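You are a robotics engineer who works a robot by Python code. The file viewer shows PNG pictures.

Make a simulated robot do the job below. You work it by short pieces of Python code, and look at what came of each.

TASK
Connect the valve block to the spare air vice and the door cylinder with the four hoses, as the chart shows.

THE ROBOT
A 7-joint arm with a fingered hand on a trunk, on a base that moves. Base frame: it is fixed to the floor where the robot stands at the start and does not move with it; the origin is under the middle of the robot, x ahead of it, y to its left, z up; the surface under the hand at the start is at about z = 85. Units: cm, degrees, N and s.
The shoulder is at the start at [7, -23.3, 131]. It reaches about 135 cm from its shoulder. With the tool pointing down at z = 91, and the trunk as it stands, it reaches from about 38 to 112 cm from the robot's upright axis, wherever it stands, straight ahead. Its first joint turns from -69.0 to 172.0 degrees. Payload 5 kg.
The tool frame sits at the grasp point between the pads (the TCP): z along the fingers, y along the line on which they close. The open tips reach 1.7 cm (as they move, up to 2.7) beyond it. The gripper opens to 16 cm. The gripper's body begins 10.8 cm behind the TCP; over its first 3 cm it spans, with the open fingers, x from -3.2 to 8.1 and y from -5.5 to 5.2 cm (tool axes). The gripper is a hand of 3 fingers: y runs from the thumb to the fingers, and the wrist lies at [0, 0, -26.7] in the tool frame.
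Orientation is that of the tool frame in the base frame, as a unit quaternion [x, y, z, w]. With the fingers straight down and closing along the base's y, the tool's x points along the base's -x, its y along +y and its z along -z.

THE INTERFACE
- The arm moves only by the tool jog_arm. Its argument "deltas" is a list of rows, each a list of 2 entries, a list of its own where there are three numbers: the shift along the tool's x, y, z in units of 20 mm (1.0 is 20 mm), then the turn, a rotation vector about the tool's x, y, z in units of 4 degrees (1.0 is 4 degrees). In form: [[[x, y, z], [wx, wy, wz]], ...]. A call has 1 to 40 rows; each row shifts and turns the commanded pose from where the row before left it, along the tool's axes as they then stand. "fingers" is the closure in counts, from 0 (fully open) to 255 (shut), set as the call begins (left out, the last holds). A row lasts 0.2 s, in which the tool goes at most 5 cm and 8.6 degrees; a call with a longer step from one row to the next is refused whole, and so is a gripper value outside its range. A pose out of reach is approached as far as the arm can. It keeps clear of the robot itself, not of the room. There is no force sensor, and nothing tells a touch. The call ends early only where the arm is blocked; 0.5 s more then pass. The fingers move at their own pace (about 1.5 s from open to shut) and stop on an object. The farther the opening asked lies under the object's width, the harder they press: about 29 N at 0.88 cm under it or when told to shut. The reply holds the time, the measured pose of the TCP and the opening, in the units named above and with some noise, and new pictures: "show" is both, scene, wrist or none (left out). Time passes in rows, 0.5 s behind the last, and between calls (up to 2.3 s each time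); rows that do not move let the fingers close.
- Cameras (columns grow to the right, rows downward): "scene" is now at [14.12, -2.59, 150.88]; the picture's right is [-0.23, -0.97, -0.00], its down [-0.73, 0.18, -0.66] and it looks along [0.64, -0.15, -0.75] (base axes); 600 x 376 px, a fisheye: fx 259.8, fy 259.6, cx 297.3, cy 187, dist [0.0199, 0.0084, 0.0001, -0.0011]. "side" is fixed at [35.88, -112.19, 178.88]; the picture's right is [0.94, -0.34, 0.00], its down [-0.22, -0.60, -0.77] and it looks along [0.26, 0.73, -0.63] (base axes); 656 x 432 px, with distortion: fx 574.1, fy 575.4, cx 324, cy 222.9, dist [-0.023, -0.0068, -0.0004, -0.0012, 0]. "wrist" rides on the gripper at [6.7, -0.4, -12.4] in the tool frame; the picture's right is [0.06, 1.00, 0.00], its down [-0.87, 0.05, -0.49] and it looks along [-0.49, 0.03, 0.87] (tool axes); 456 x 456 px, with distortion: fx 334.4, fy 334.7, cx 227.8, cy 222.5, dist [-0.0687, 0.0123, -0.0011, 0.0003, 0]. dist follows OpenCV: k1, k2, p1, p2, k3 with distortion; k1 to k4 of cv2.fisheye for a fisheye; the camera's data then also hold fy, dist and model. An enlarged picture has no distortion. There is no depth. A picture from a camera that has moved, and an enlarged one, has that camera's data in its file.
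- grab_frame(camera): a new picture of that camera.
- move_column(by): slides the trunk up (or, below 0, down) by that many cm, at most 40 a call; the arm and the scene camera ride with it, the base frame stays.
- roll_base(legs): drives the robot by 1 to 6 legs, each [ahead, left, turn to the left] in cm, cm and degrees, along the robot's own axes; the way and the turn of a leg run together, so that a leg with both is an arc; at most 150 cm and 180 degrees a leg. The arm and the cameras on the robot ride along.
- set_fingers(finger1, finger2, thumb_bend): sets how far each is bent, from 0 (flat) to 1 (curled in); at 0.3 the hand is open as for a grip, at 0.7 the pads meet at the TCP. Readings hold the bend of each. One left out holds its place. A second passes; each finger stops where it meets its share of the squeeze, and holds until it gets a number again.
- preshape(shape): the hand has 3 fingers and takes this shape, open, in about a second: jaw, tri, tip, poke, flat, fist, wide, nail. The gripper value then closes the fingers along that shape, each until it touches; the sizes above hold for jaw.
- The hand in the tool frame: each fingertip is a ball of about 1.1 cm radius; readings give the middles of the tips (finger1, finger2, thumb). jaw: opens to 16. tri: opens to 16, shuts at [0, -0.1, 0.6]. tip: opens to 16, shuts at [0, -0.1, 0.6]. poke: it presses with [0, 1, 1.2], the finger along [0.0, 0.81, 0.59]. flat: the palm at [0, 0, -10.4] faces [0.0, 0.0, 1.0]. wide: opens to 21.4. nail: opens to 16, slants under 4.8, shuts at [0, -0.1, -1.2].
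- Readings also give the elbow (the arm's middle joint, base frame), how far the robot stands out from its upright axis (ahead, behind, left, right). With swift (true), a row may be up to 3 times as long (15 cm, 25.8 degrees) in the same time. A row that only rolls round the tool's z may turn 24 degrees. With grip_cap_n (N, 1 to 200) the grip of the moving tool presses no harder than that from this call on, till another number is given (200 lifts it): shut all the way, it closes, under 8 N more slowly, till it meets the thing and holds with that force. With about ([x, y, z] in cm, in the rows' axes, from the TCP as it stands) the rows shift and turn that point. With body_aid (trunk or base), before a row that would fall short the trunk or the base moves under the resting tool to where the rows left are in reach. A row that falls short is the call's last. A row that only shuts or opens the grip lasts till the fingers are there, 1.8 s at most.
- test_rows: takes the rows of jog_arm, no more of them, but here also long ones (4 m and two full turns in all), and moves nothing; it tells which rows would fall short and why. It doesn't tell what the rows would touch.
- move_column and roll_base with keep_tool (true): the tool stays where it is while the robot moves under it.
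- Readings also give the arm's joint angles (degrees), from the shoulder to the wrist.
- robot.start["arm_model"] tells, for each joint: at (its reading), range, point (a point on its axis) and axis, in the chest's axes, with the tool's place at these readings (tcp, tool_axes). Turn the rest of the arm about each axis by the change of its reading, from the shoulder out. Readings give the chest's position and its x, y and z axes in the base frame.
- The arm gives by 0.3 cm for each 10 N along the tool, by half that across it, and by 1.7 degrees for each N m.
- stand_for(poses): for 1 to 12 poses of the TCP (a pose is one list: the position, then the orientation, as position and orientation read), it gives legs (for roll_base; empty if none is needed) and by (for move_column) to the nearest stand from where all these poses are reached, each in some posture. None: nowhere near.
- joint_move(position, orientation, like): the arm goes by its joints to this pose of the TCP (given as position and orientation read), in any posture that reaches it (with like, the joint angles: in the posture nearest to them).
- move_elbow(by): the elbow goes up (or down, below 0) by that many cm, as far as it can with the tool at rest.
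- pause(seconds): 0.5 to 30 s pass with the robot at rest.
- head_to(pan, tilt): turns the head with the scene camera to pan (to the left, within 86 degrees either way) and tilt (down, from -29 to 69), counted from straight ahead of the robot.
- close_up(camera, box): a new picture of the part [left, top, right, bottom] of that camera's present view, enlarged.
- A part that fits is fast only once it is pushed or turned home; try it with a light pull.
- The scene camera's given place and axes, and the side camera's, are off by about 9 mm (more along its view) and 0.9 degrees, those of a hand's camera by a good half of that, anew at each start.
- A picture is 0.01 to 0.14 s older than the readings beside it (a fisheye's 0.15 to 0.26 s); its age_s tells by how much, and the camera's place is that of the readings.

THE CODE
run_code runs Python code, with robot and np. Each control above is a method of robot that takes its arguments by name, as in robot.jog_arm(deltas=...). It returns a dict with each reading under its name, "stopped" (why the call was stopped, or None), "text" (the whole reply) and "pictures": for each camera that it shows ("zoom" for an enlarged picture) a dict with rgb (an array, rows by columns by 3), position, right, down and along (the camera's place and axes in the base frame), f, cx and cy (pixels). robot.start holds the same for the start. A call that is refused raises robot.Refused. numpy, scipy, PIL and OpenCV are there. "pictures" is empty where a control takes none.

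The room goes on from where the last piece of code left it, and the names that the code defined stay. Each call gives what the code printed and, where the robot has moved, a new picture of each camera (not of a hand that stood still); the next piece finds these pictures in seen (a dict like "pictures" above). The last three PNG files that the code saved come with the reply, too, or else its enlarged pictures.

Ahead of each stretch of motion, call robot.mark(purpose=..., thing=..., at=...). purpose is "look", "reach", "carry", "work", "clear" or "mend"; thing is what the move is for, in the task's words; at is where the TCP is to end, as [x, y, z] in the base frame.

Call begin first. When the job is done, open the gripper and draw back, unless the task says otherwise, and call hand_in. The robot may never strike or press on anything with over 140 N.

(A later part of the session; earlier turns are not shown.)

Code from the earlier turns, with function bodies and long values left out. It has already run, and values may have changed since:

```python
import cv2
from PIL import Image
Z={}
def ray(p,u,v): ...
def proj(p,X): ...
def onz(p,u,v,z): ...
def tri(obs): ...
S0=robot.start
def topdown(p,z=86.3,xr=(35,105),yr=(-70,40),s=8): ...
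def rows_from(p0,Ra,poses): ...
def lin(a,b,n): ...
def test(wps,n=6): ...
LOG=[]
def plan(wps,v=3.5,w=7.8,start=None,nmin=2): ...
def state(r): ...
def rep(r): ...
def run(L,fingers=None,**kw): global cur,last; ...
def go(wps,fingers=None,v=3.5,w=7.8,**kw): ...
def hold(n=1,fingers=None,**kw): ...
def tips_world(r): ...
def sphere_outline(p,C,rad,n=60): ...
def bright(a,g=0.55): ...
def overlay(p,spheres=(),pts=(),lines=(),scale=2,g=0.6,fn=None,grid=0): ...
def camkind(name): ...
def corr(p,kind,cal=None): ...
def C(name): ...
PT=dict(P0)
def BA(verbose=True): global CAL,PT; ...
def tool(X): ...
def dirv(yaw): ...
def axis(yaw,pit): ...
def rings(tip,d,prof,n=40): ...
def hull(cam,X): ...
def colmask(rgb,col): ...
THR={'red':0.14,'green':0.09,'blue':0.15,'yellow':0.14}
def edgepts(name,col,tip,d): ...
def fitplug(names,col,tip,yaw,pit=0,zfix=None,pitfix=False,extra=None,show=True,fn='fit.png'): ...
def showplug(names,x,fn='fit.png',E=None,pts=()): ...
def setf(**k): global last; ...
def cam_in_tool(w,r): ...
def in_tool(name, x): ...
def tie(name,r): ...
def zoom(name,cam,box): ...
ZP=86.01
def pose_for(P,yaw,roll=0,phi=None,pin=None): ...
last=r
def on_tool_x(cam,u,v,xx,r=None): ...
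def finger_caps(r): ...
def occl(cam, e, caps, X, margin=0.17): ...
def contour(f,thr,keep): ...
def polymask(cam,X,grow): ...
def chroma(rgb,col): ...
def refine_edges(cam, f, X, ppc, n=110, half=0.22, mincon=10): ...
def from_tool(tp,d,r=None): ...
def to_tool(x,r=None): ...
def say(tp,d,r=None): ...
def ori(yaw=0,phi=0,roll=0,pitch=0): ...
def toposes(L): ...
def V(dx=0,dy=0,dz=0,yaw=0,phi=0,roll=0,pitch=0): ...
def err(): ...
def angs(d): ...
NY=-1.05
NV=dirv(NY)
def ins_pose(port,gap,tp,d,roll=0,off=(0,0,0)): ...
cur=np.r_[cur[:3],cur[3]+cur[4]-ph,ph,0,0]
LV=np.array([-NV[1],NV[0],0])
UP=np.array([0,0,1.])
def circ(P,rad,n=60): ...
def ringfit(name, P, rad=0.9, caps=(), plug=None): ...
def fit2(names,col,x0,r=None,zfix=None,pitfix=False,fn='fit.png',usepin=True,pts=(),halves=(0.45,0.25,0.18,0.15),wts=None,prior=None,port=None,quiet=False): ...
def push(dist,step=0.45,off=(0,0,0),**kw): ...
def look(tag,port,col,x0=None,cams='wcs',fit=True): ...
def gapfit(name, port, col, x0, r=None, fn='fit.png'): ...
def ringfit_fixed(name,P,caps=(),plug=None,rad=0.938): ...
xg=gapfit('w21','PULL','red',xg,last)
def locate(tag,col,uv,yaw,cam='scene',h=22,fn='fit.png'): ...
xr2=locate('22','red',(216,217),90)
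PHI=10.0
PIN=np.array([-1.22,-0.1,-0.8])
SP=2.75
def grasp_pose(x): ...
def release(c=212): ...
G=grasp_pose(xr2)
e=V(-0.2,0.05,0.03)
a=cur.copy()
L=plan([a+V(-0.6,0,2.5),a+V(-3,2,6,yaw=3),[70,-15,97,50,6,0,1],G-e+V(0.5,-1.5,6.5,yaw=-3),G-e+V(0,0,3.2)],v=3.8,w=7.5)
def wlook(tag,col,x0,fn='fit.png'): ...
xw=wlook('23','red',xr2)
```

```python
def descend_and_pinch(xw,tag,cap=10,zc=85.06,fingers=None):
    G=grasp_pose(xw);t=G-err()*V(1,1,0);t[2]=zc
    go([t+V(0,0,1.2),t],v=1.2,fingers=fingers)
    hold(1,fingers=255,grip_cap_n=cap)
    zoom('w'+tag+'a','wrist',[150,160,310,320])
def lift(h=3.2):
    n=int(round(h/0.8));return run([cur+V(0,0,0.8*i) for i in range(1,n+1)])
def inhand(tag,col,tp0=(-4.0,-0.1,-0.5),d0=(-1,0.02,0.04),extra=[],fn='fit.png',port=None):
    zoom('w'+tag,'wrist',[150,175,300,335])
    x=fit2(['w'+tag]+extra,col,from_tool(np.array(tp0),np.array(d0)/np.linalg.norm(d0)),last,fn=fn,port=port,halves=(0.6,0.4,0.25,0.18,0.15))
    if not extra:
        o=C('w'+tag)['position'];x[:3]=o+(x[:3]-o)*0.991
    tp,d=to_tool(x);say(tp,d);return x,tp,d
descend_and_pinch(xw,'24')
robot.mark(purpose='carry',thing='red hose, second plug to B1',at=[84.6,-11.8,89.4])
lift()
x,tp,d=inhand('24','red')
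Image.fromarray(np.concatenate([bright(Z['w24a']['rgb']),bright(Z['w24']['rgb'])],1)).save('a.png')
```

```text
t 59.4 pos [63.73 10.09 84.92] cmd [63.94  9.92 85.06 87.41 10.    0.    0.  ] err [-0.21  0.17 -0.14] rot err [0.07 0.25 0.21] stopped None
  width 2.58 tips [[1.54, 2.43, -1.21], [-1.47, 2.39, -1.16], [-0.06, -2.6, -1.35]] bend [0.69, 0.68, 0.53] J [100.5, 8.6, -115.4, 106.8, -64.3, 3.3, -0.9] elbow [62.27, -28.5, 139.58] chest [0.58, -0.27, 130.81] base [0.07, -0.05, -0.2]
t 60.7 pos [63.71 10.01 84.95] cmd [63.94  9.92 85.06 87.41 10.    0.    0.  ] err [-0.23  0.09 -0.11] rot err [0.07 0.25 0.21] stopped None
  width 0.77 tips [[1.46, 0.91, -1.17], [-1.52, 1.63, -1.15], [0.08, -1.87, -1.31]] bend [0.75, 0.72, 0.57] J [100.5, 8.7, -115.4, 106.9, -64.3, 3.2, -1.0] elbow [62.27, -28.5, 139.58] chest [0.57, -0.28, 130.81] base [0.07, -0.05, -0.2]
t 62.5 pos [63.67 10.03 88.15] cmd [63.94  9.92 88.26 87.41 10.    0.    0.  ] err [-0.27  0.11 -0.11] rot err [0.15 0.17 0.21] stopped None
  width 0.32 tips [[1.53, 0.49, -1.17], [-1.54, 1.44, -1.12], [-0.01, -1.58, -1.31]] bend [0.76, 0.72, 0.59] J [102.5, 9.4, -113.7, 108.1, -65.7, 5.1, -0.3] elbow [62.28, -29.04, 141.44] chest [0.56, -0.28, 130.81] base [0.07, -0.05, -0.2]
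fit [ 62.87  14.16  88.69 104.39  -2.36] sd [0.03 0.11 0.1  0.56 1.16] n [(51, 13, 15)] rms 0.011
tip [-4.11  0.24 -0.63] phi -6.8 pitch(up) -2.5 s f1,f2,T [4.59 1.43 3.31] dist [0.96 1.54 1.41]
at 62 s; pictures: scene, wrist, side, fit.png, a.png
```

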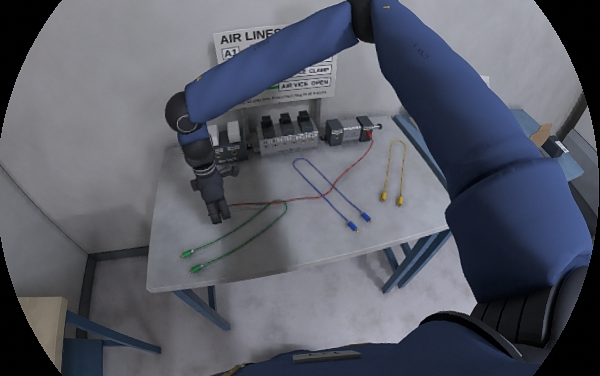

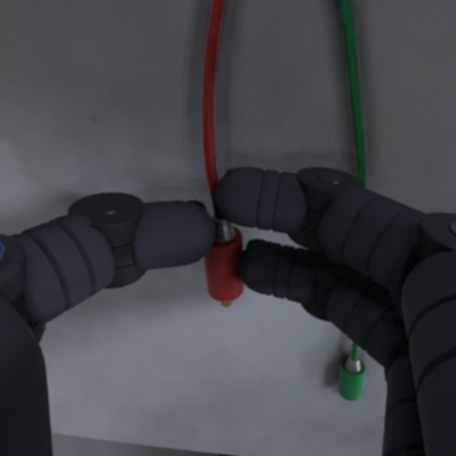

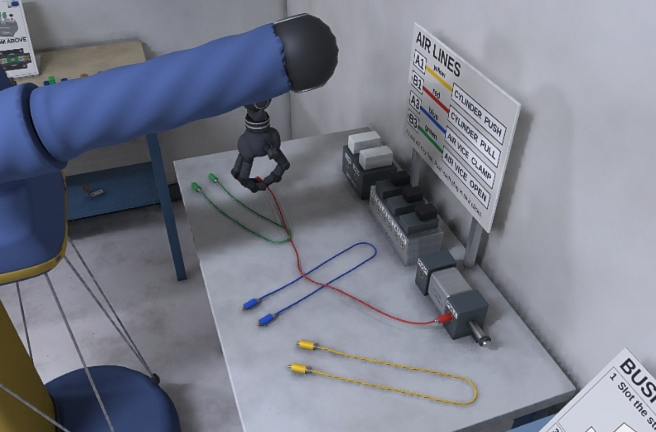

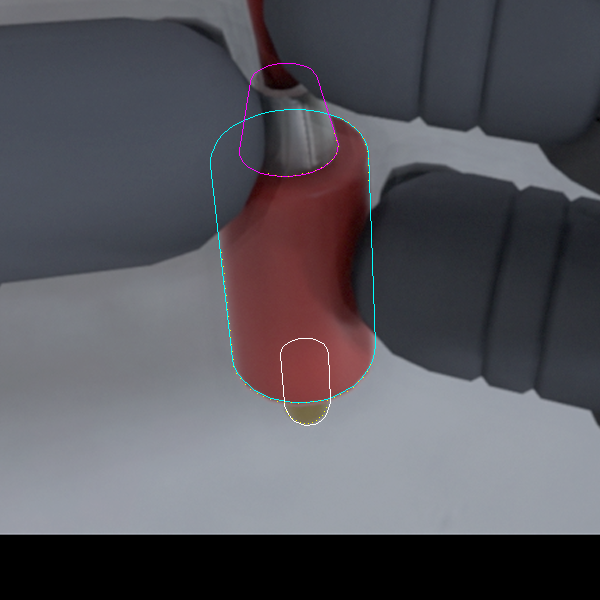

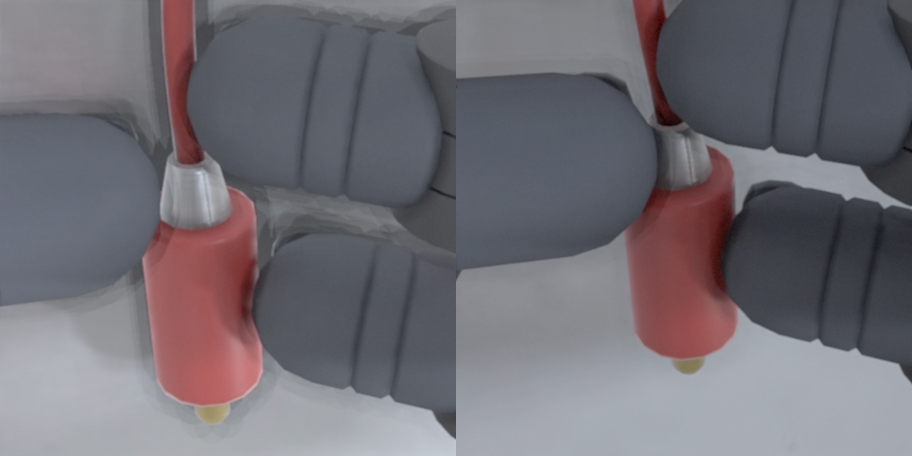

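```python
def reparam(ph):
    global cur
    assert abs(cur[5])<1e-6 and abs(cur[6])<1e-6
    cur=np.r_[cur[:3],cur[3]+cur[4]-ph,ph,0,0]
def align(tag,port,col,tp,d,cams='wc'):
    zoom('w'+tag,'wrist',[145,185,305,365])
    x0=from_tool(tp,d);caps=finger_caps(last)
    _,Pr,rad,n,sd=ringfit('w'+tag,PT[port],caps=caps,plug=x0)
    _,Pf,_,n2,_=ringfit_fixed('w'+tag,Pr,caps,x0)
    Pw=Pf+0.03*NV
    print('ring',Pr-PT[port],'rad %.3f'%rad,n,'outer',Pw-PT[port],n2)
    x1=fit2(['w'+tag],col,x0,last,pts=[Pw],port=Pw,fn='a.png')
    o=C('w'+tag)['position'];x1[:3]=o+(x1[:3]-o)*0.991;say(*to_tool(x1))
    names=['w'+tag];P=PT[port]-3*NV
    if 's' in cams:
        q=proj(corr(S0['pictures']['side'],'side'),P)[0];zoom('s'+tag,'side',[q[0]-30,q[1]-22,q[0]+30,q[1]+22]);names.append('s'+tag)
    if 'c' in cams:
        q=proj(corr(S0['pictures']['scene'],'scene'),P)[0];zoom('c'+tag,'scene',[q[0]-22,q[1]-22,q[0]+22,q[1]+22]);names.append('c'+tag)
    showplug(names,x1,'fit.png',pts=[Pw])
    rel=x1[:3]-Pw;print('tip rel port: along %.2f left %.2f up %.2f'%(rel@NV,rel@LV,rel[2]))
    # the port's depth from the ring's size
    Pd=o+(Pw-o)*0.938/rad;rel2=x1[:3]-Pd;print('by ring size:  along %.2f left %.2f up %.2f'%(rel2@NV,rel2@LV,rel2[2]))
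    return x1,Pw,Pd
reparam(angs(d)[0])
T=ins_pose('B1',1.2,tp,d);print(T);e=V(-0.25,0.1,-0.05)
ph,pi=angs(d)
L=plan([[66,7,92.5,85,ph,0,0.5],[74,-7,92.5,25,ph,0,2],T+V(-2.2,0.2,0.4)-e,T-e],v=3.0,w=7);print(len(L))
r=run(L)
x1,Pw,Pd=align('25','B1','red',tp,d,cams='wcs')
```

```text
[ 82.34 -11.5   89.29  -1.05  -6.76   0.     2.55]
18
t 66.6 pos [ 82.21 -11.61  89.3 ] cmd [ 82.59 -11.6   89.34  -1.05  -6.76   0.     2.55] err [-0.38 -0.01 -0.04] rot err [0.23 0.12 0.02] stopped None
  width 0.17 tips [[1.47, 0.4, -1.21], [-1.54, 1.44, -1.12], [-0.01, -1.58, -1.31]] bend [0.76, 0.72, 0.59] J [100.9, 26.5, -114.0, 94.0, -69.2, 5.8, 74.8] elbow [58.18, -45.19, 139.3] chest [0.7, -0.44, 131.09] base [0.07, -0.05, -0.2]
ring [ 0.    0.06 -0.02] rad 0.947 85 outer [0.   0.06 0.01] 116
fit [ 86.39 -11.91  89.97  -0.69  -0.95] sd [0.14 0.03 0.12 0.56 1.27] n [(47, 13, 14)] rms 0.012
tip [-4.11  0.27 -0.59] phi -7.1 pitch(up) -3.4 s f1,f2,T [4.55 1.43 3.33] dist [0.87 1.53 1.41]
tip rel port: along -1.31 left -0.15 up -0.05
by ring size:  along -1.20 left -0.15 up -0.14
at 67 s; pictures: scene, wrist, side, a.png, fit.png
```

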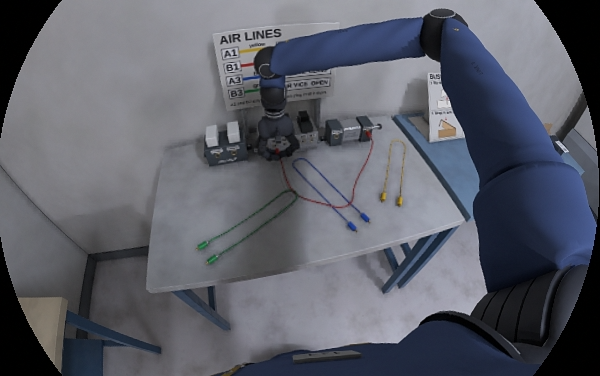

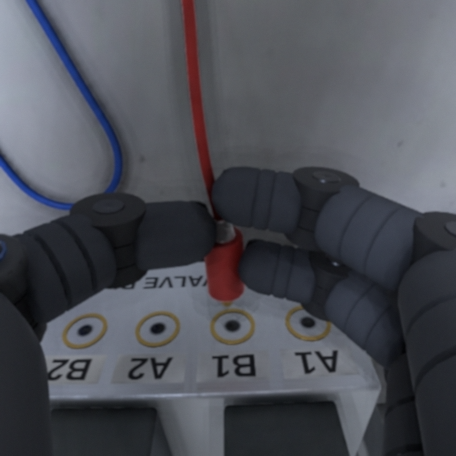

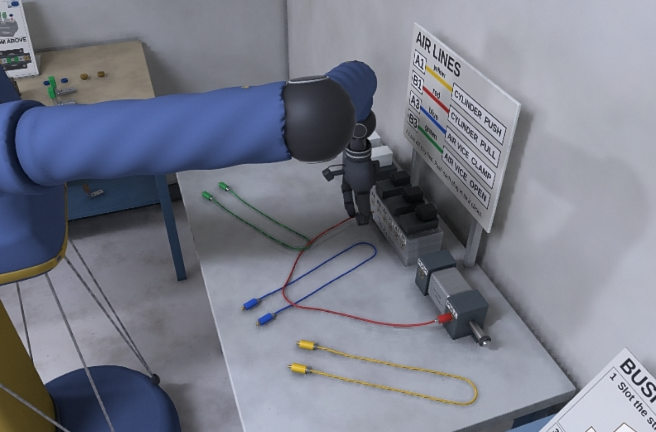

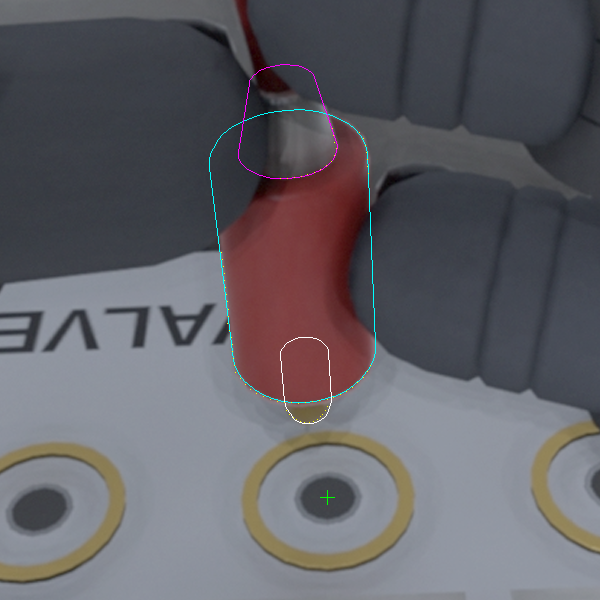

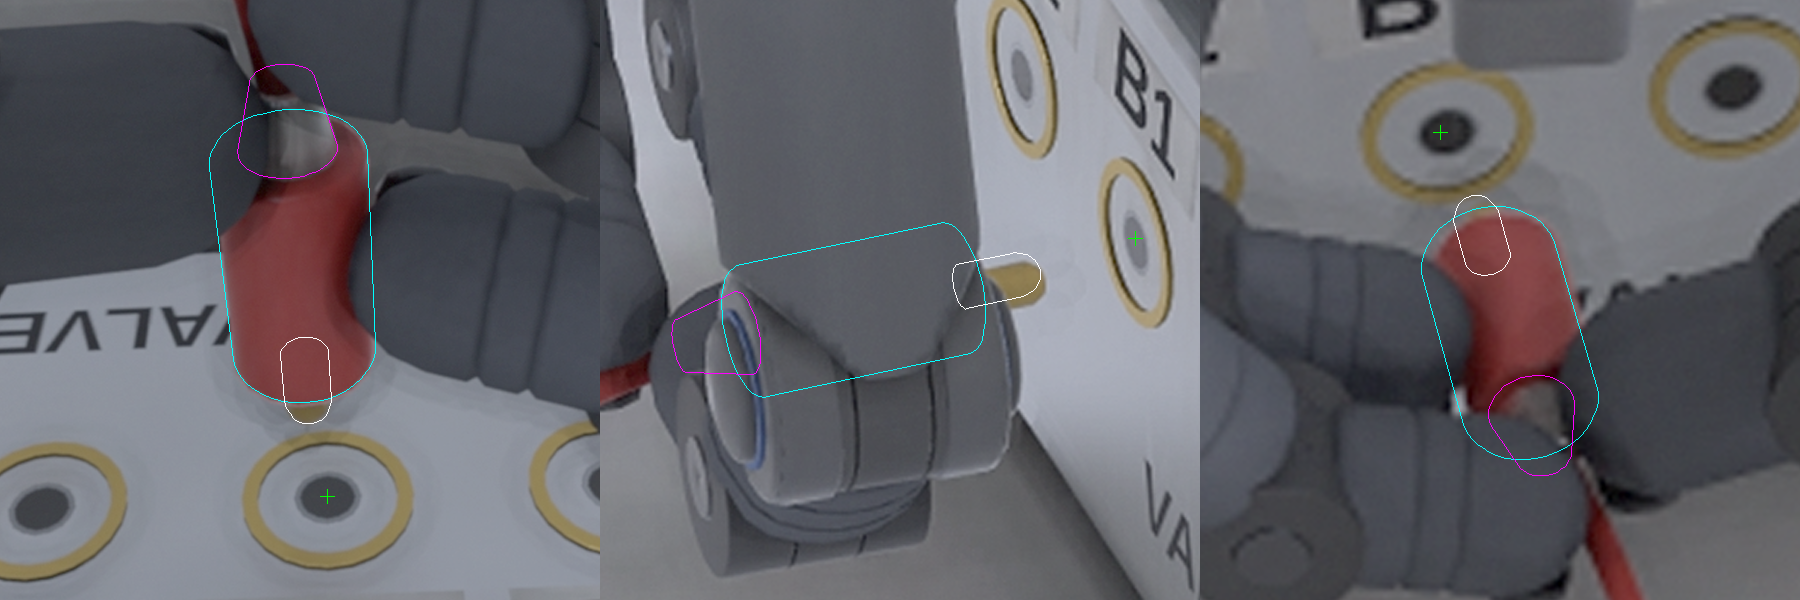

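```python
def insert(x1,along,left,up,over=0.5,dphi=0,dpitch=0,step=0.45):
    tpn,dn=to_tool(x1);a=cur.copy();Ra=ori(*a[3:]);tip0=a[:3]+Ra.apply(tpn)
    tot=-along+1.0+over;L=[]
    s_list=list(np.linspace(0,-along+0.6,max(2,int(np.ceil((-along+0.6)/step)))+1)[1:])+list(np.linspace(-along+0.6,tot,4)[1:])
    for i,s in enumerate(s_list):
        k=np.clip((s+along-0.3)/0.7,0,1)
        b=a+V(phi=dphi*k,pitch=dpitch*k)
        depth=np.clip(s+along,0,1.0);piv=tpn-dn*depth
        want=a[:3]+Ra.apply(piv)+NV*s-LV*left-UP*up
        b[:3]=want-ori(*b[3:]).apply(piv);L.append(b)
    return run(L)
def seat(tag,port,col,x0=None,fn='fit.png'):
    zoom('w'+tag,'wrist',[145,185,295,345])
    x0=np.r_[PT[port]+0.9*NV,NY,0] if x0 is None else x0
    return gapfit('w'+tag,port,col,x0,last,fn=fn)
robot.mark(purpose='work',thing='red plug into B1',at=[float(a) for a in state(last)[0]+2.3*NV])
r=insert(x1,-1.28,-0.15,-0.08,over=0.5,dphi=2.5,dpitch=2)
xg=seat('26','B1','red')
```

```text
t 68.3 pos [ 84.65 -11.55  89.27] cmd [ 85.39 -11.64  89.32  -1.05  -4.26   0.     4.55] err [-0.74  0.09 -0.05] rot err [-0.34  0.32 -0.09] stopped None
  width 0.17 tips [[1.47, 0.4, -1.21], [-1.54, 1.44, -1.12], [-0.01, -1.58, -1.31]] bend [0.77, 0.72, 0.59] J [100.7, 25.5, -114.4, 91.2, -68.6, 4.9, 70.9] elbow [58.67, -44.84, 139.09] chest [0.46, -0.37, 130.99] base [0.06, -0.05, -0.2]
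w26 depth 0.99 yaw 2.4 pitch -0.6 ring [0.   0.18 0.03] 31 edges 52 15
at 68 s; pictures: scene, wrist, side, fit.png
```

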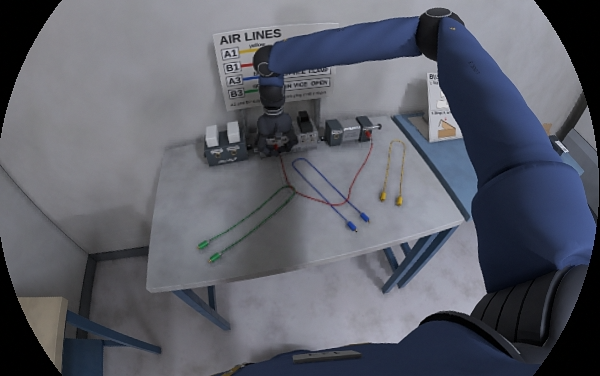

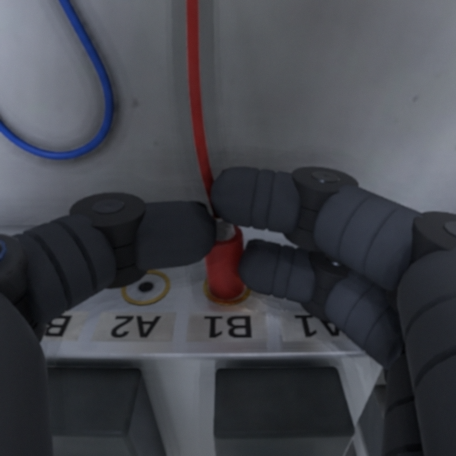

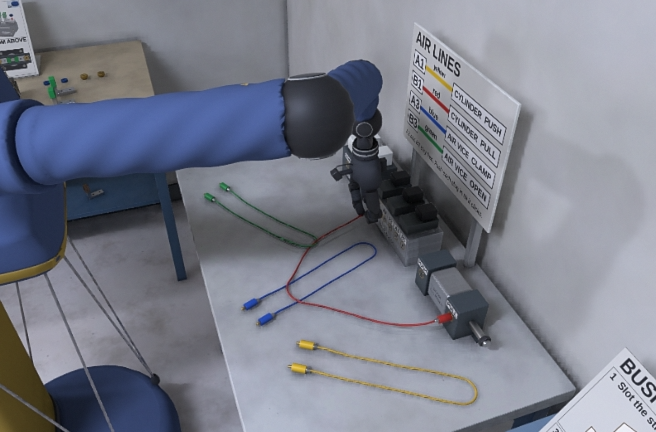

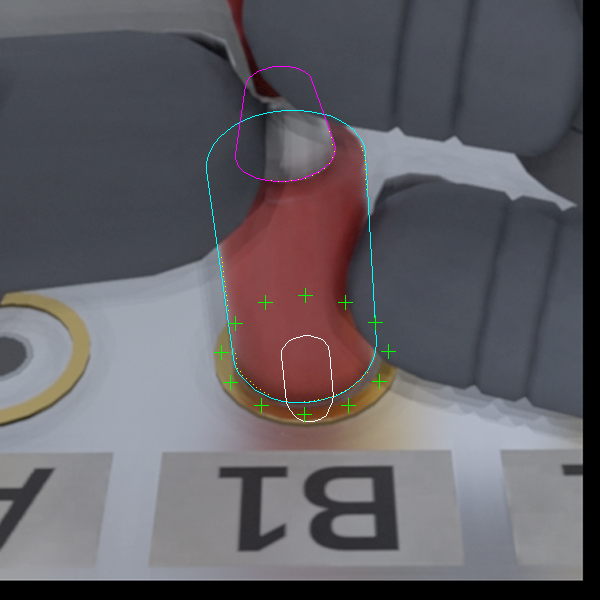

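```python
r=push(-0.85,step=0.3)
xg=seat('27','B1','red')
zoom('s27','side',[270,205,370,310]);Image.fromarray(bright(Z['s27']['rgb'],0.8)).save('a.png')
zoom('c27','scene',[265,160,335,230]);Image.fromarray(bright(Z['c27']['rgb'],0.7)).save('b.png')
```

```text
t 69.1 pos [ 84.61 -11.62  89.31] cmd [ 84.54 -11.62  89.32  -1.05  -4.26   0.     4.55] err [ 0.07  0.   -0.01] rot err [-0.13 -0.03 -0.08] stopped None
  width 0.16 tips [[1.47, 0.4, -1.21], [-1.54, 1.44, -1.12], [-0.01, -1.58, -1.31]] bend [0.77, 0.72, 0.59] J [101.1, 25.6, -114.9, 91.9, -68.0, 4.8, 71.5] elbow [58.52, -44.49, 139.83] chest [0.69, -0.27, 131.05] base [0.09, -0.05, -0.2]
w27 depth 0.99 yaw 2.4 pitch -1.6 ring [0.   0.12 0.05] 37 edges 43 16
at 69 s; pictures: scene, wrist, side, fit.png, a.png, b.png
```

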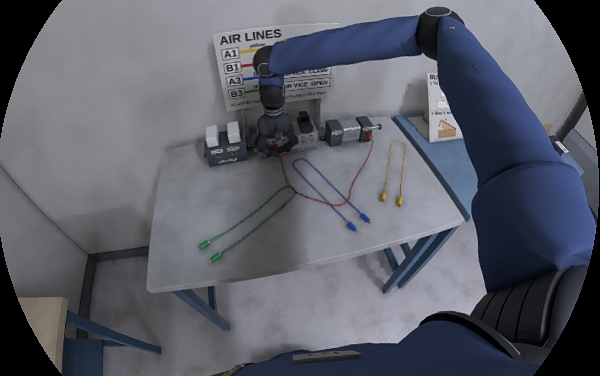

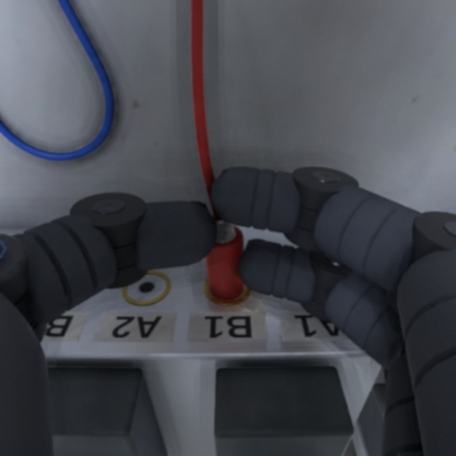

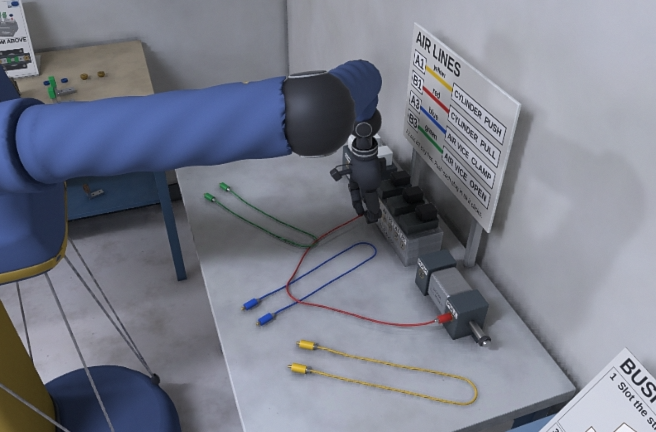

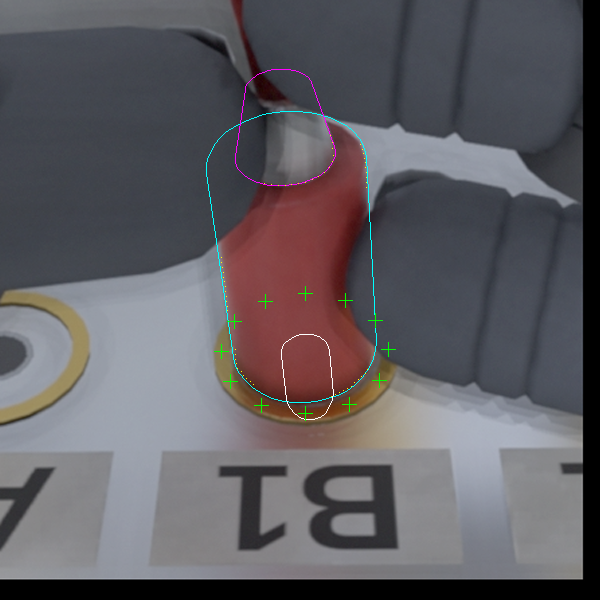

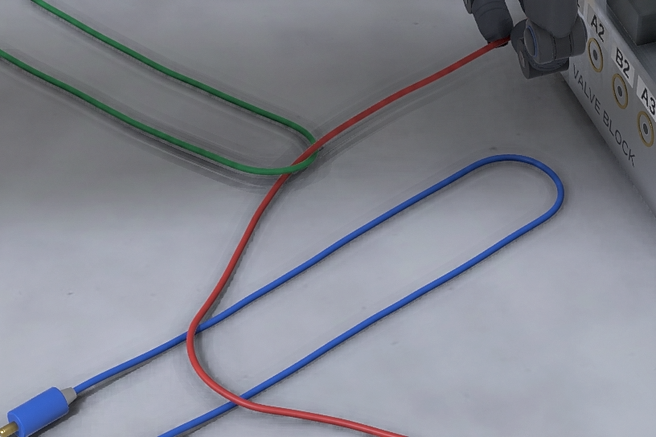

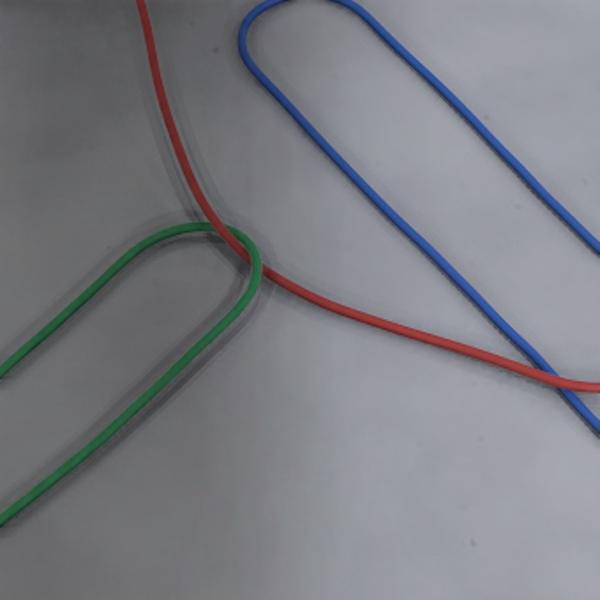

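```python
g1=locate('28','green',(204,245),115,h=16,fn='a.png')
g2=locate('29','green',(215,257),118,h=16,fn='b.png')
def overview(fn='td1.png'):
    zoom('c_o','scene',[140,100,470,300]);topdown(C('c_o'),z=85.5).save(fn)
overview()
```

```text
fit [ 53.82  18.48  86.01 115.32  -0.  ] sd [0.02 0.01 0.01 0.47 0.1 ] n [(96, 39, 0)] rms 0.024
fit [ 48.91  15.15  86.01 119.12  -0.  ] sd [0.01 0.01 0.01 0.44 0.1 ] n [(96, 39, 0)] rms 0.023
at 69 s; pictures: a.png, b.png, td1.png
```

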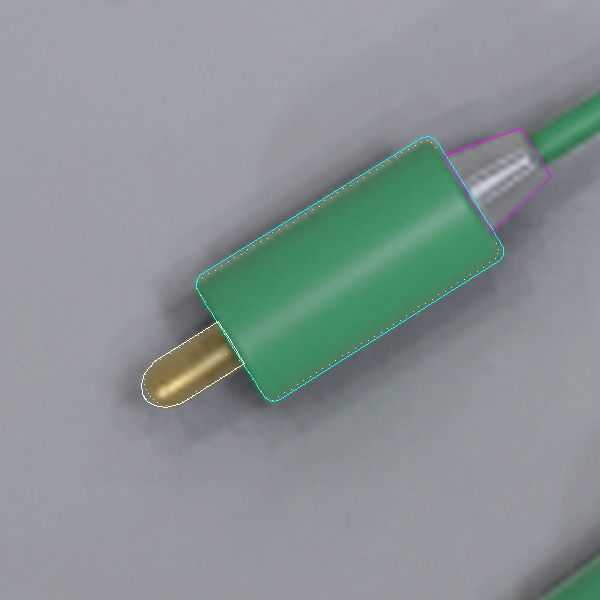

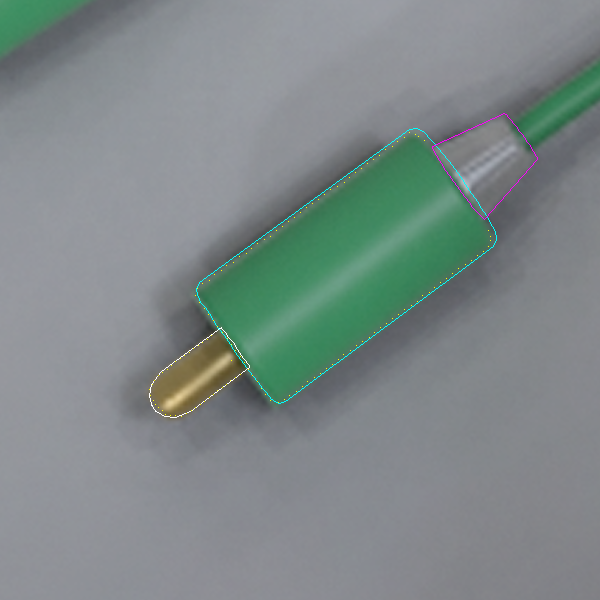

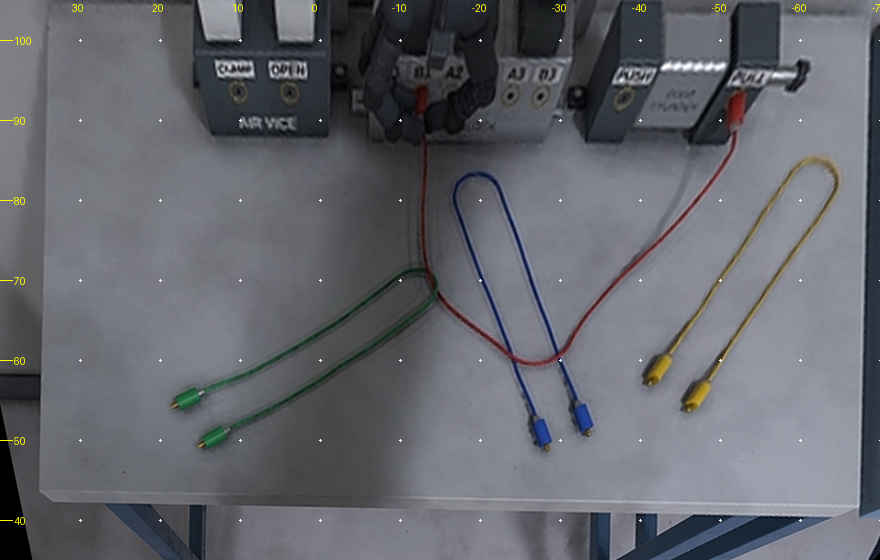

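```python
robot.mark(purpose='clear',thing='red plug in B1',at=[82.5,-11.6,94])
release(215)
G=grasp_pose(g1);print(G)
e=V(-0.28,0.1,-0.05)
a=cur.copy()
L=plan([a+V(-0.7,0,2.5),a+V(-4,2,6,yaw=8),G-e+V(2,-2.5,7,yaw=-10),G-e+V(0,0,3.2)],v=3.8,w=7.8);print(len(L))
robot.mark(purpose='reach',thing='green hose, first plug',at=[float(a) for a in G[:3]])
r=run(L)
xw=wlook('30','green',g1)
```

```text
t 70.2 pos [ 84.49 -11.69  89.34] cmd [ 84.54 -11.62  89.32  -1.05  -4.26   0.     4.55] err [-0.05 -0.07  0.02] rot err [-0.12  0.08 -0.08] stopped None
  width 2.48 tips [[1.53, 2.3, -1.25], [-1.42, 2.26, -1.19], [-0.02, -2.51, -1.24]] bend [0.69, 0.69, 0.54] J [101.1, 25.7, -114.9, 92.0, -68.0, 4.9, 71.5] elbow [58.38, -44.44, 139.67] chest [0.67, -0.29, 131.05] base [0.07, -0.05, -0.2]
[ 55.62  14.95  85.21 115.32  10.     0.     0.  ]
20
t 74.6 pos [55.51 14.84 88.28] cmd [ 55.9   14.85  88.46 115.32  10.     0.     0.  ] err [-0.39 -0.01 -0.18] rot err [0.15 0.05 0.16] stopped None
  width 2.48 tips [[1.53, 2.3, -1.25], [-1.42, 2.26, -1.19], [-0.02, -2.51, -1.24]] bend [0.69, 0.69, 0.54] J [106.5, 1.9, -116.5, 114.1, -60.0, 4.8, -15.8] elbow [61.52, -21.87, 145.75] chest [0.59, -0.16, 131.04] base [0.07, -0.05, -0.2]
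fit [ 53.68  18.63  86.01 115.54  -0.02] sd [0.02 0.02 0.01 0.48 0.1 ] n [(94, 20, 20)] rms 0.018
at 75 s; pictures: scene, wrist, side, fit.png
```

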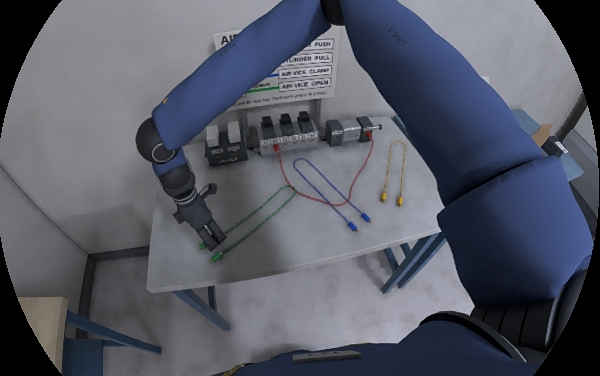

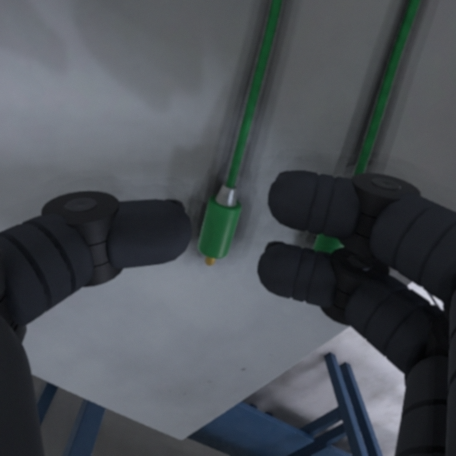

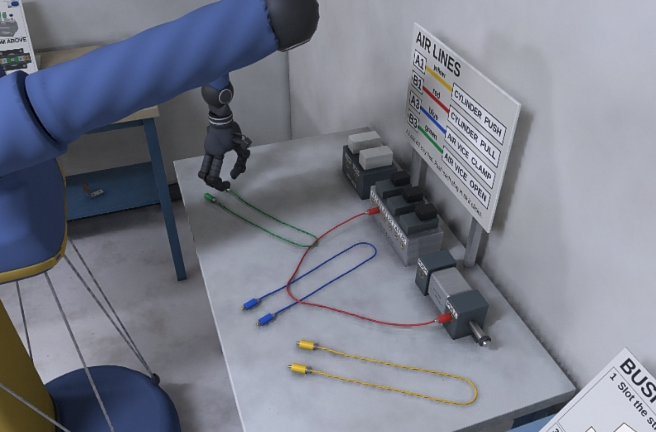

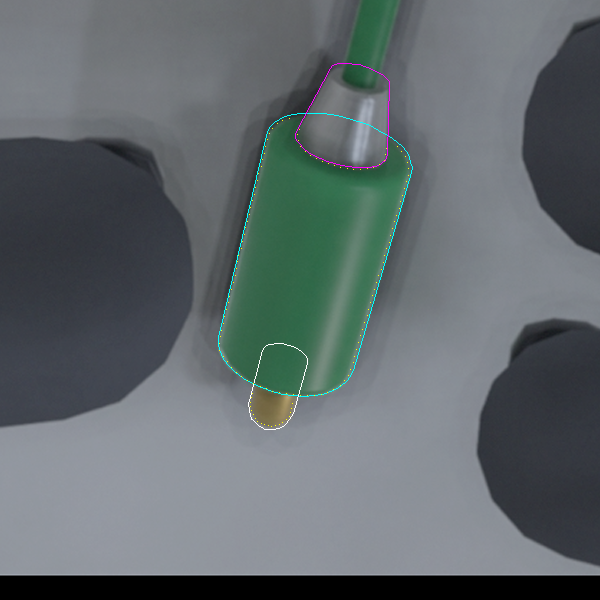

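```python
descend_and_pinch(xw,'31',fingers=222,zc=85.1)
robot.mark(purpose='carry',thing='green hose, first plug to B3',at=[84.4,-25.6,89.4])
lift()
x,tp,d=inhand('31','green',tp0=(-4.05,0.1,-0.55),d0=(-1,0.07,0.04))
```

```text
t 75.8 pos [55.73 15.14 84.9 ] cmd [ 55.89  15.1   85.1  115.54  10.     0.     0.  ] err [-0.16  0.04 -0.2 ] rot err [ 0.05  0.1  -0.05] stopped None
  width 2.05 tips [[1.45, 2.08, -1.14], [-1.46, 2.11, -1.21], [0.0, -2.24, -1.3]] bend [0.7, 0.71, 0.56] J [103.8, 1.0, -118.1, 112.5, -59.3, 2.4, -16.7] elbow [61.98, -21.02, 142.71] chest [0.62, -0.15, 131.03] base [0.07, -0.05, -0.2]
t 77.0 pos [55.74 15.14 84.94] cmd [ 55.89  15.1   85.1  115.54  10.     0.     0.  ] err [-0.15  0.04 -0.16] rot err [ 0.26 -0.   -0.15] stopped None
  width 0.78 tips [[1.45, 0.91, -1.14], [-1.53, 1.61, -1.2], [-0.02, -1.91, -1.33]] bend [0.75, 0.72, 0.57] J [103.8, 1.0, -118.1, 112.5, -59.3, 2.4, -16.6] elbow [62.16, -20.92, 142.86] chest [0.61, -0.15, 131.03] base [0.07, -0.05, -0.2]
t 79.0 pos [55.83 14.96 88.22] cmd [ 55.89  15.1   88.3  115.54  10.     0.     0.  ] err [-0.06 -0.14 -0.08] rot err [ 0.26 -0.   -0.15] stopped None
  width 0.35 tips [[1.52, 0.62, -1.13], [-1.53, 1.61, -1.2], [0.06, -1.57, -1.28]] bend [0.76, 0.72, 0.59] J [106.0, 1.9, -116.0, 113.7, -60.5, 4.6, -16.0] elbow [61.48, -21.76, 145.02] chest [0.6, -0.16, 131.03] base [0.07, -0.05, -0.2]
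fit [ 53.23  18.17  88.87 131.72  -2.41] sd [0.06 0.09 0.1  0.55 1.19] n [(55, 13, 13)] rms 0.012
tip [-4.03  0.25 -0.73] phi -6.3 pitch(up) -2.6 s f1,f2,T [4.49 1.36 3.29] dist [0.99 1.67 1.4 ]
at 79 s; pictures: scene, wrist, side, fit.png
```

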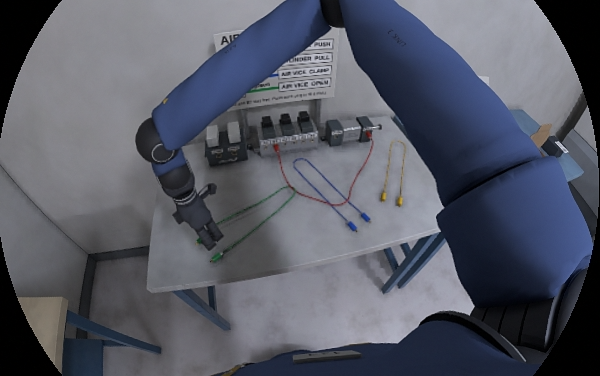

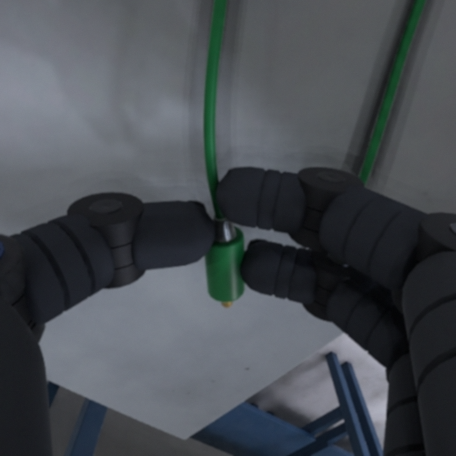

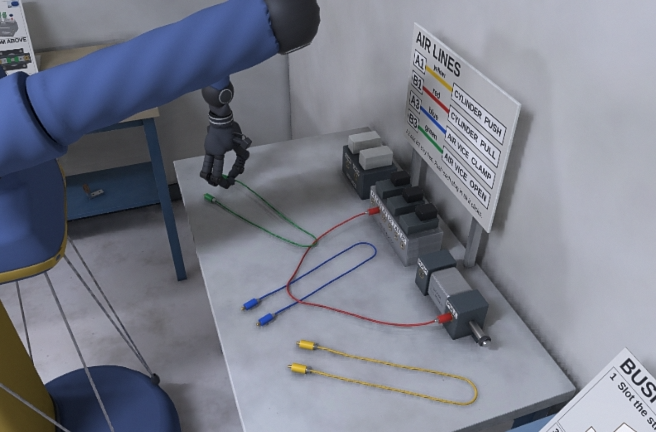

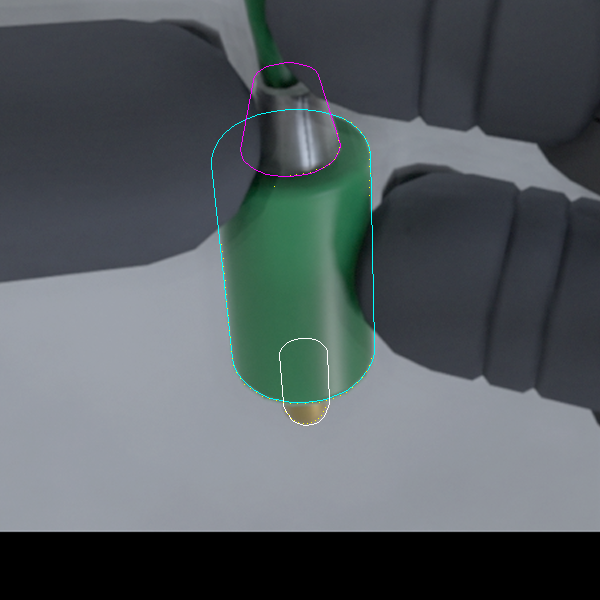

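```python
BIAS={'red':0.989}
def calbias(name,col,xw):
    xf=fit2([name],col,xw,None if False else last_hover,fn=None,quiet=True);o=C(name)['position'];c=xf[:3]-2.4*axis(*xf[3:])
    k=(ZP-o[2])/(c[2]-o[2]);print('depth factor',round(k,4),'pitch',round(xf[4],1));return k
last_hover=[l[1] for l in LOG if abs(l[1]['clock']-74.6)<0.01][0]
BIAS['green']=calbias('w30','green',xw)
last_hover=[l[1] for l in LOG if abs(l[1]['clock']-57.9)<0.01][0]
calbias('w23','red',np.r_[63.71,14,86.01,87.4,0])
reparam(angs(d)[0]);ph,pi=angs(d)
T=ins_pose('B3',1.2,tp+[-0.05,0,0.08],d);print(T);e=V(-0.33,0.02,-0.05)
L=plan([[60,13,93,110,ph,0,0.5],[72,-4,96,55,ph,0,1.5],[76,-20,94,12,ph,0,pi],T+V(-2.2,0.2,0.5)-e,T-e],v=3.0,w=7);print(len(L))
r=run(L)
x1,Pw,Pd=align('32','B3','green',tp,d,cams='wcs')
```

```text
depth factor 0.979 pitch 0.4
depth factor 0.9866 pitch 0.3
[ 82.1  -25.47  89.29  -1.05  -6.34   0.     2.6 ]
23
t 84.1 pos [ 82.26 -25.5   89.3 ] cmd [ 82.43 -25.49  89.34  -1.05  -6.34   0.     2.6 ] err [-0.17 -0.01 -0.04] rot err [ 0.11 -0.05  0.06] stopped None
  width 0.3 tips [[1.48, 0.53, -1.16], [-1.53, 1.61, -1.2], [0.06, -1.57, -1.28]] bend [0.76, 0.72, 0.59] J [102.8, 37.5, -117.3, 95.9, -68.2, 5.5, 64.8] elbow [52.75, -54.8, 139.57] chest [0.72, -0.49, 131.09] base [0.07, -0.05, -0.2]
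ring [0.   0.02 0.03] rad 0.937 78 outer [0.   0.02 0.06] 108
fit [ 86.49 -25.75  90.04  -0.7    1.  ] sd [0.15 0.04 0.11 0.73 1.81] n [(54, 0, 13)] rms 0.007
tip [-4.16  0.29 -0.64] phi -6.6 pitch(up) -1.6 s f1,f2,T [4.59 1.47 3.42] dist [0.96 1.69 1.45]
tip rel port: along -0.96 left -0.02 up -0.05
by ring size:  along -0.97 left -0.02 up -0.04
at 85 s; pictures: scene, wrist, side, a.png, fit.png
```

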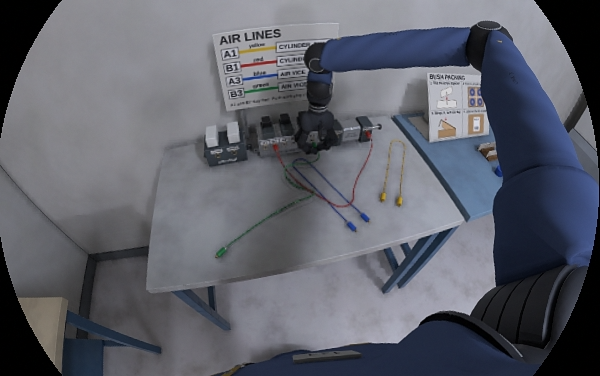

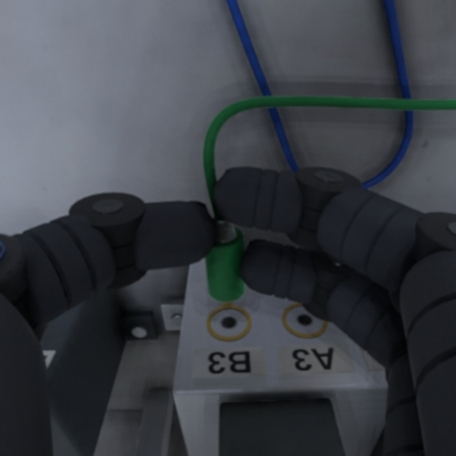

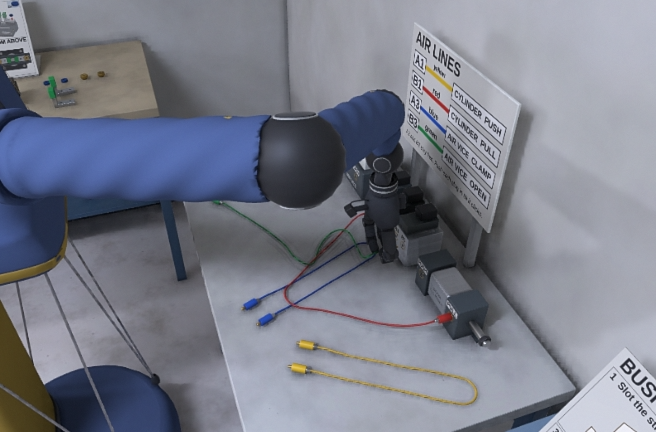

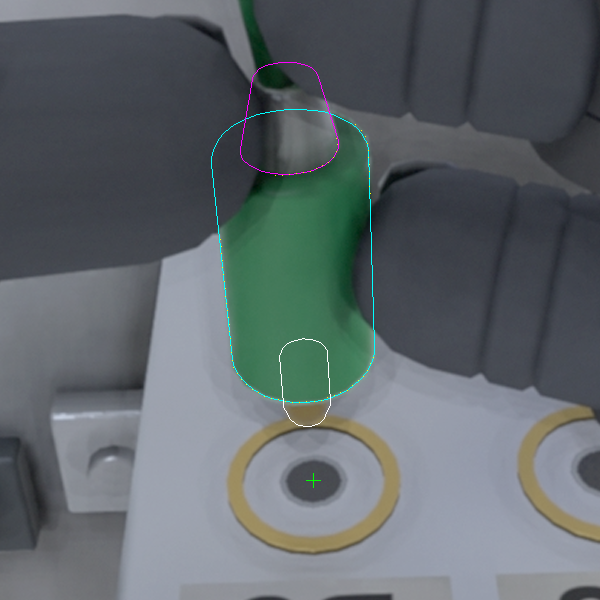

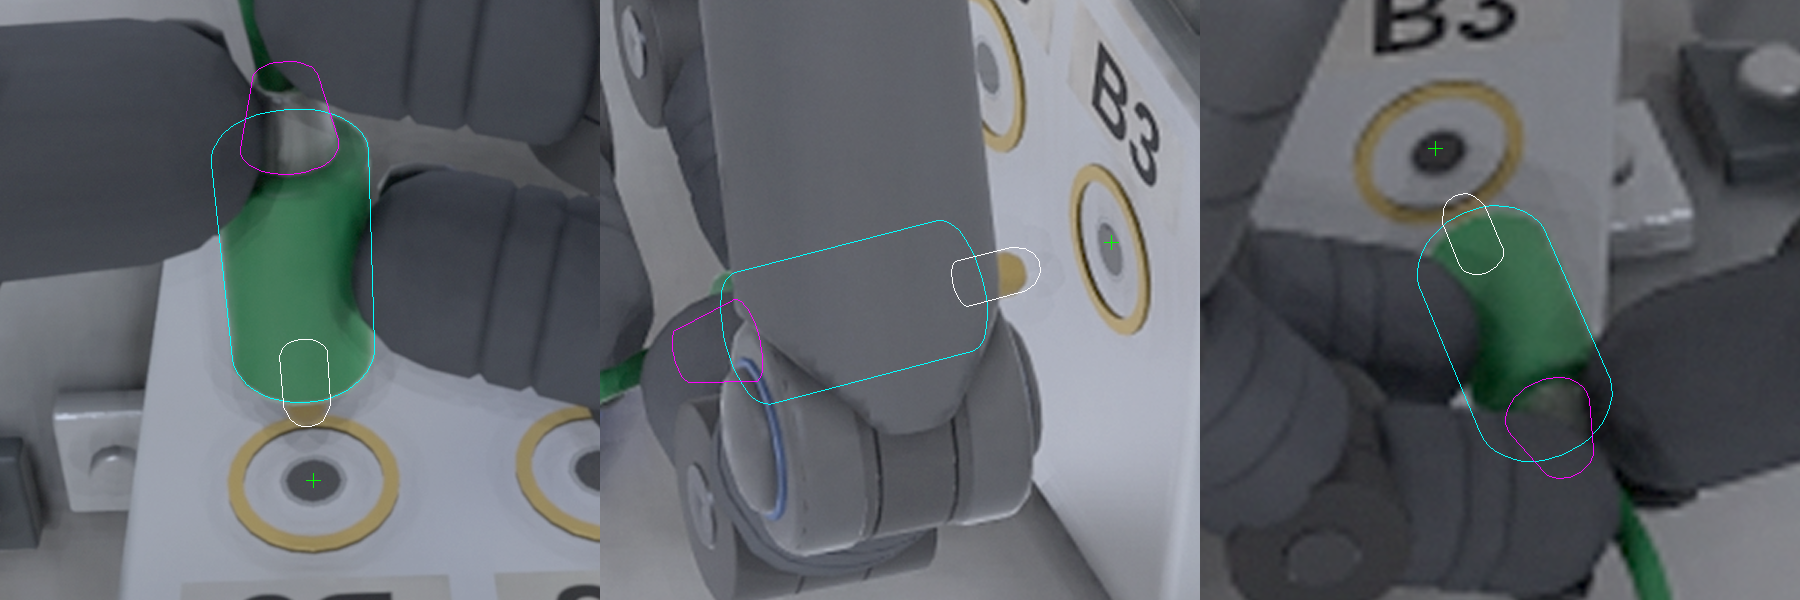

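```python
def plug_in(tag,port,col,x1,along,left,up,dphi=2.0,dpitch=1.5,over=0.5,pull=0.75):
    robot.mark(purpose='work',thing='%s plug into %s'%(col,port),at=[float(a) for a in state(last)[0]+(1-along)*NV])
    insert(x1,along,left,up,over=over,dphi=dphi,dpitch=dpitch)
    xg=seat(tag+'a',port,col,fn='a.png')
    dep=(xg[:3]-PT[port])@NV
    if dep>0.9 and not last['stopped']:
        push(-pull,step=0.3)
        xg=seat(tag+'b',port,col,fn='b.png')
    return xg
xg=plug_in('33','B3','green',x1,-1.1,-0.02,0.02)
```

```text
t 86.4 pos [ 84.38 -25.54  89.11] cmd [ 85.04 -25.63  89.24  -1.05  -4.34   0.     4.1 ] err [-0.66  0.09 -0.13] rot err [-0.12 -0.02 -0.01] stopped None
  width 0.3 tips [[1.48, 0.53, -1.16], [-1.53, 1.61, -1.2], [0.06, -1.57, -1.28]] bend [0.76, 0.72, 0.59] J [102.3, 36.5, -117.4, 93.1, -67.4, 5.0, 61.4] elbow [53.71, -53.79, 139.49] chest [0.53, -0.47, 131.1] base [0.06, -0.05, -0.2]
w33a depth 0.99 yaw 1.3 pitch 0.7 ring [ 0.    0.11 -0.11] 39 edges 72 14
t 87.5 pos [ 84.22 -25.62  89.2 ] cmd [ 84.29 -25.61  89.24  -1.05  -4.34   0.     4.1 ] err [-0.07 -0.01 -0.04] rot err [-0.   -0.03 -0.  ] stopped None
  width 0.23 tips [[1.48, 0.53, -1.16], [-1.55, 1.5, -1.07], [0.06, -1.57, -1.28]] bend [0.76, 0.72, 0.59] J [102.4, 36.9, -117.2, 93.9, -67.6, 4.6, 61.9] elbow [53.08, -54.61, 139.53] chest [0.76, -0.52, 131.17] base [0.09, -0.05, -0.2]
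w33b depth 0.99 yaw 1.3 pitch 0.1 ring [-0.   -0.01 -0.03] 54 edges 76 16
at 88 s; pictures: scene, wrist, side, a.png, b.png
```

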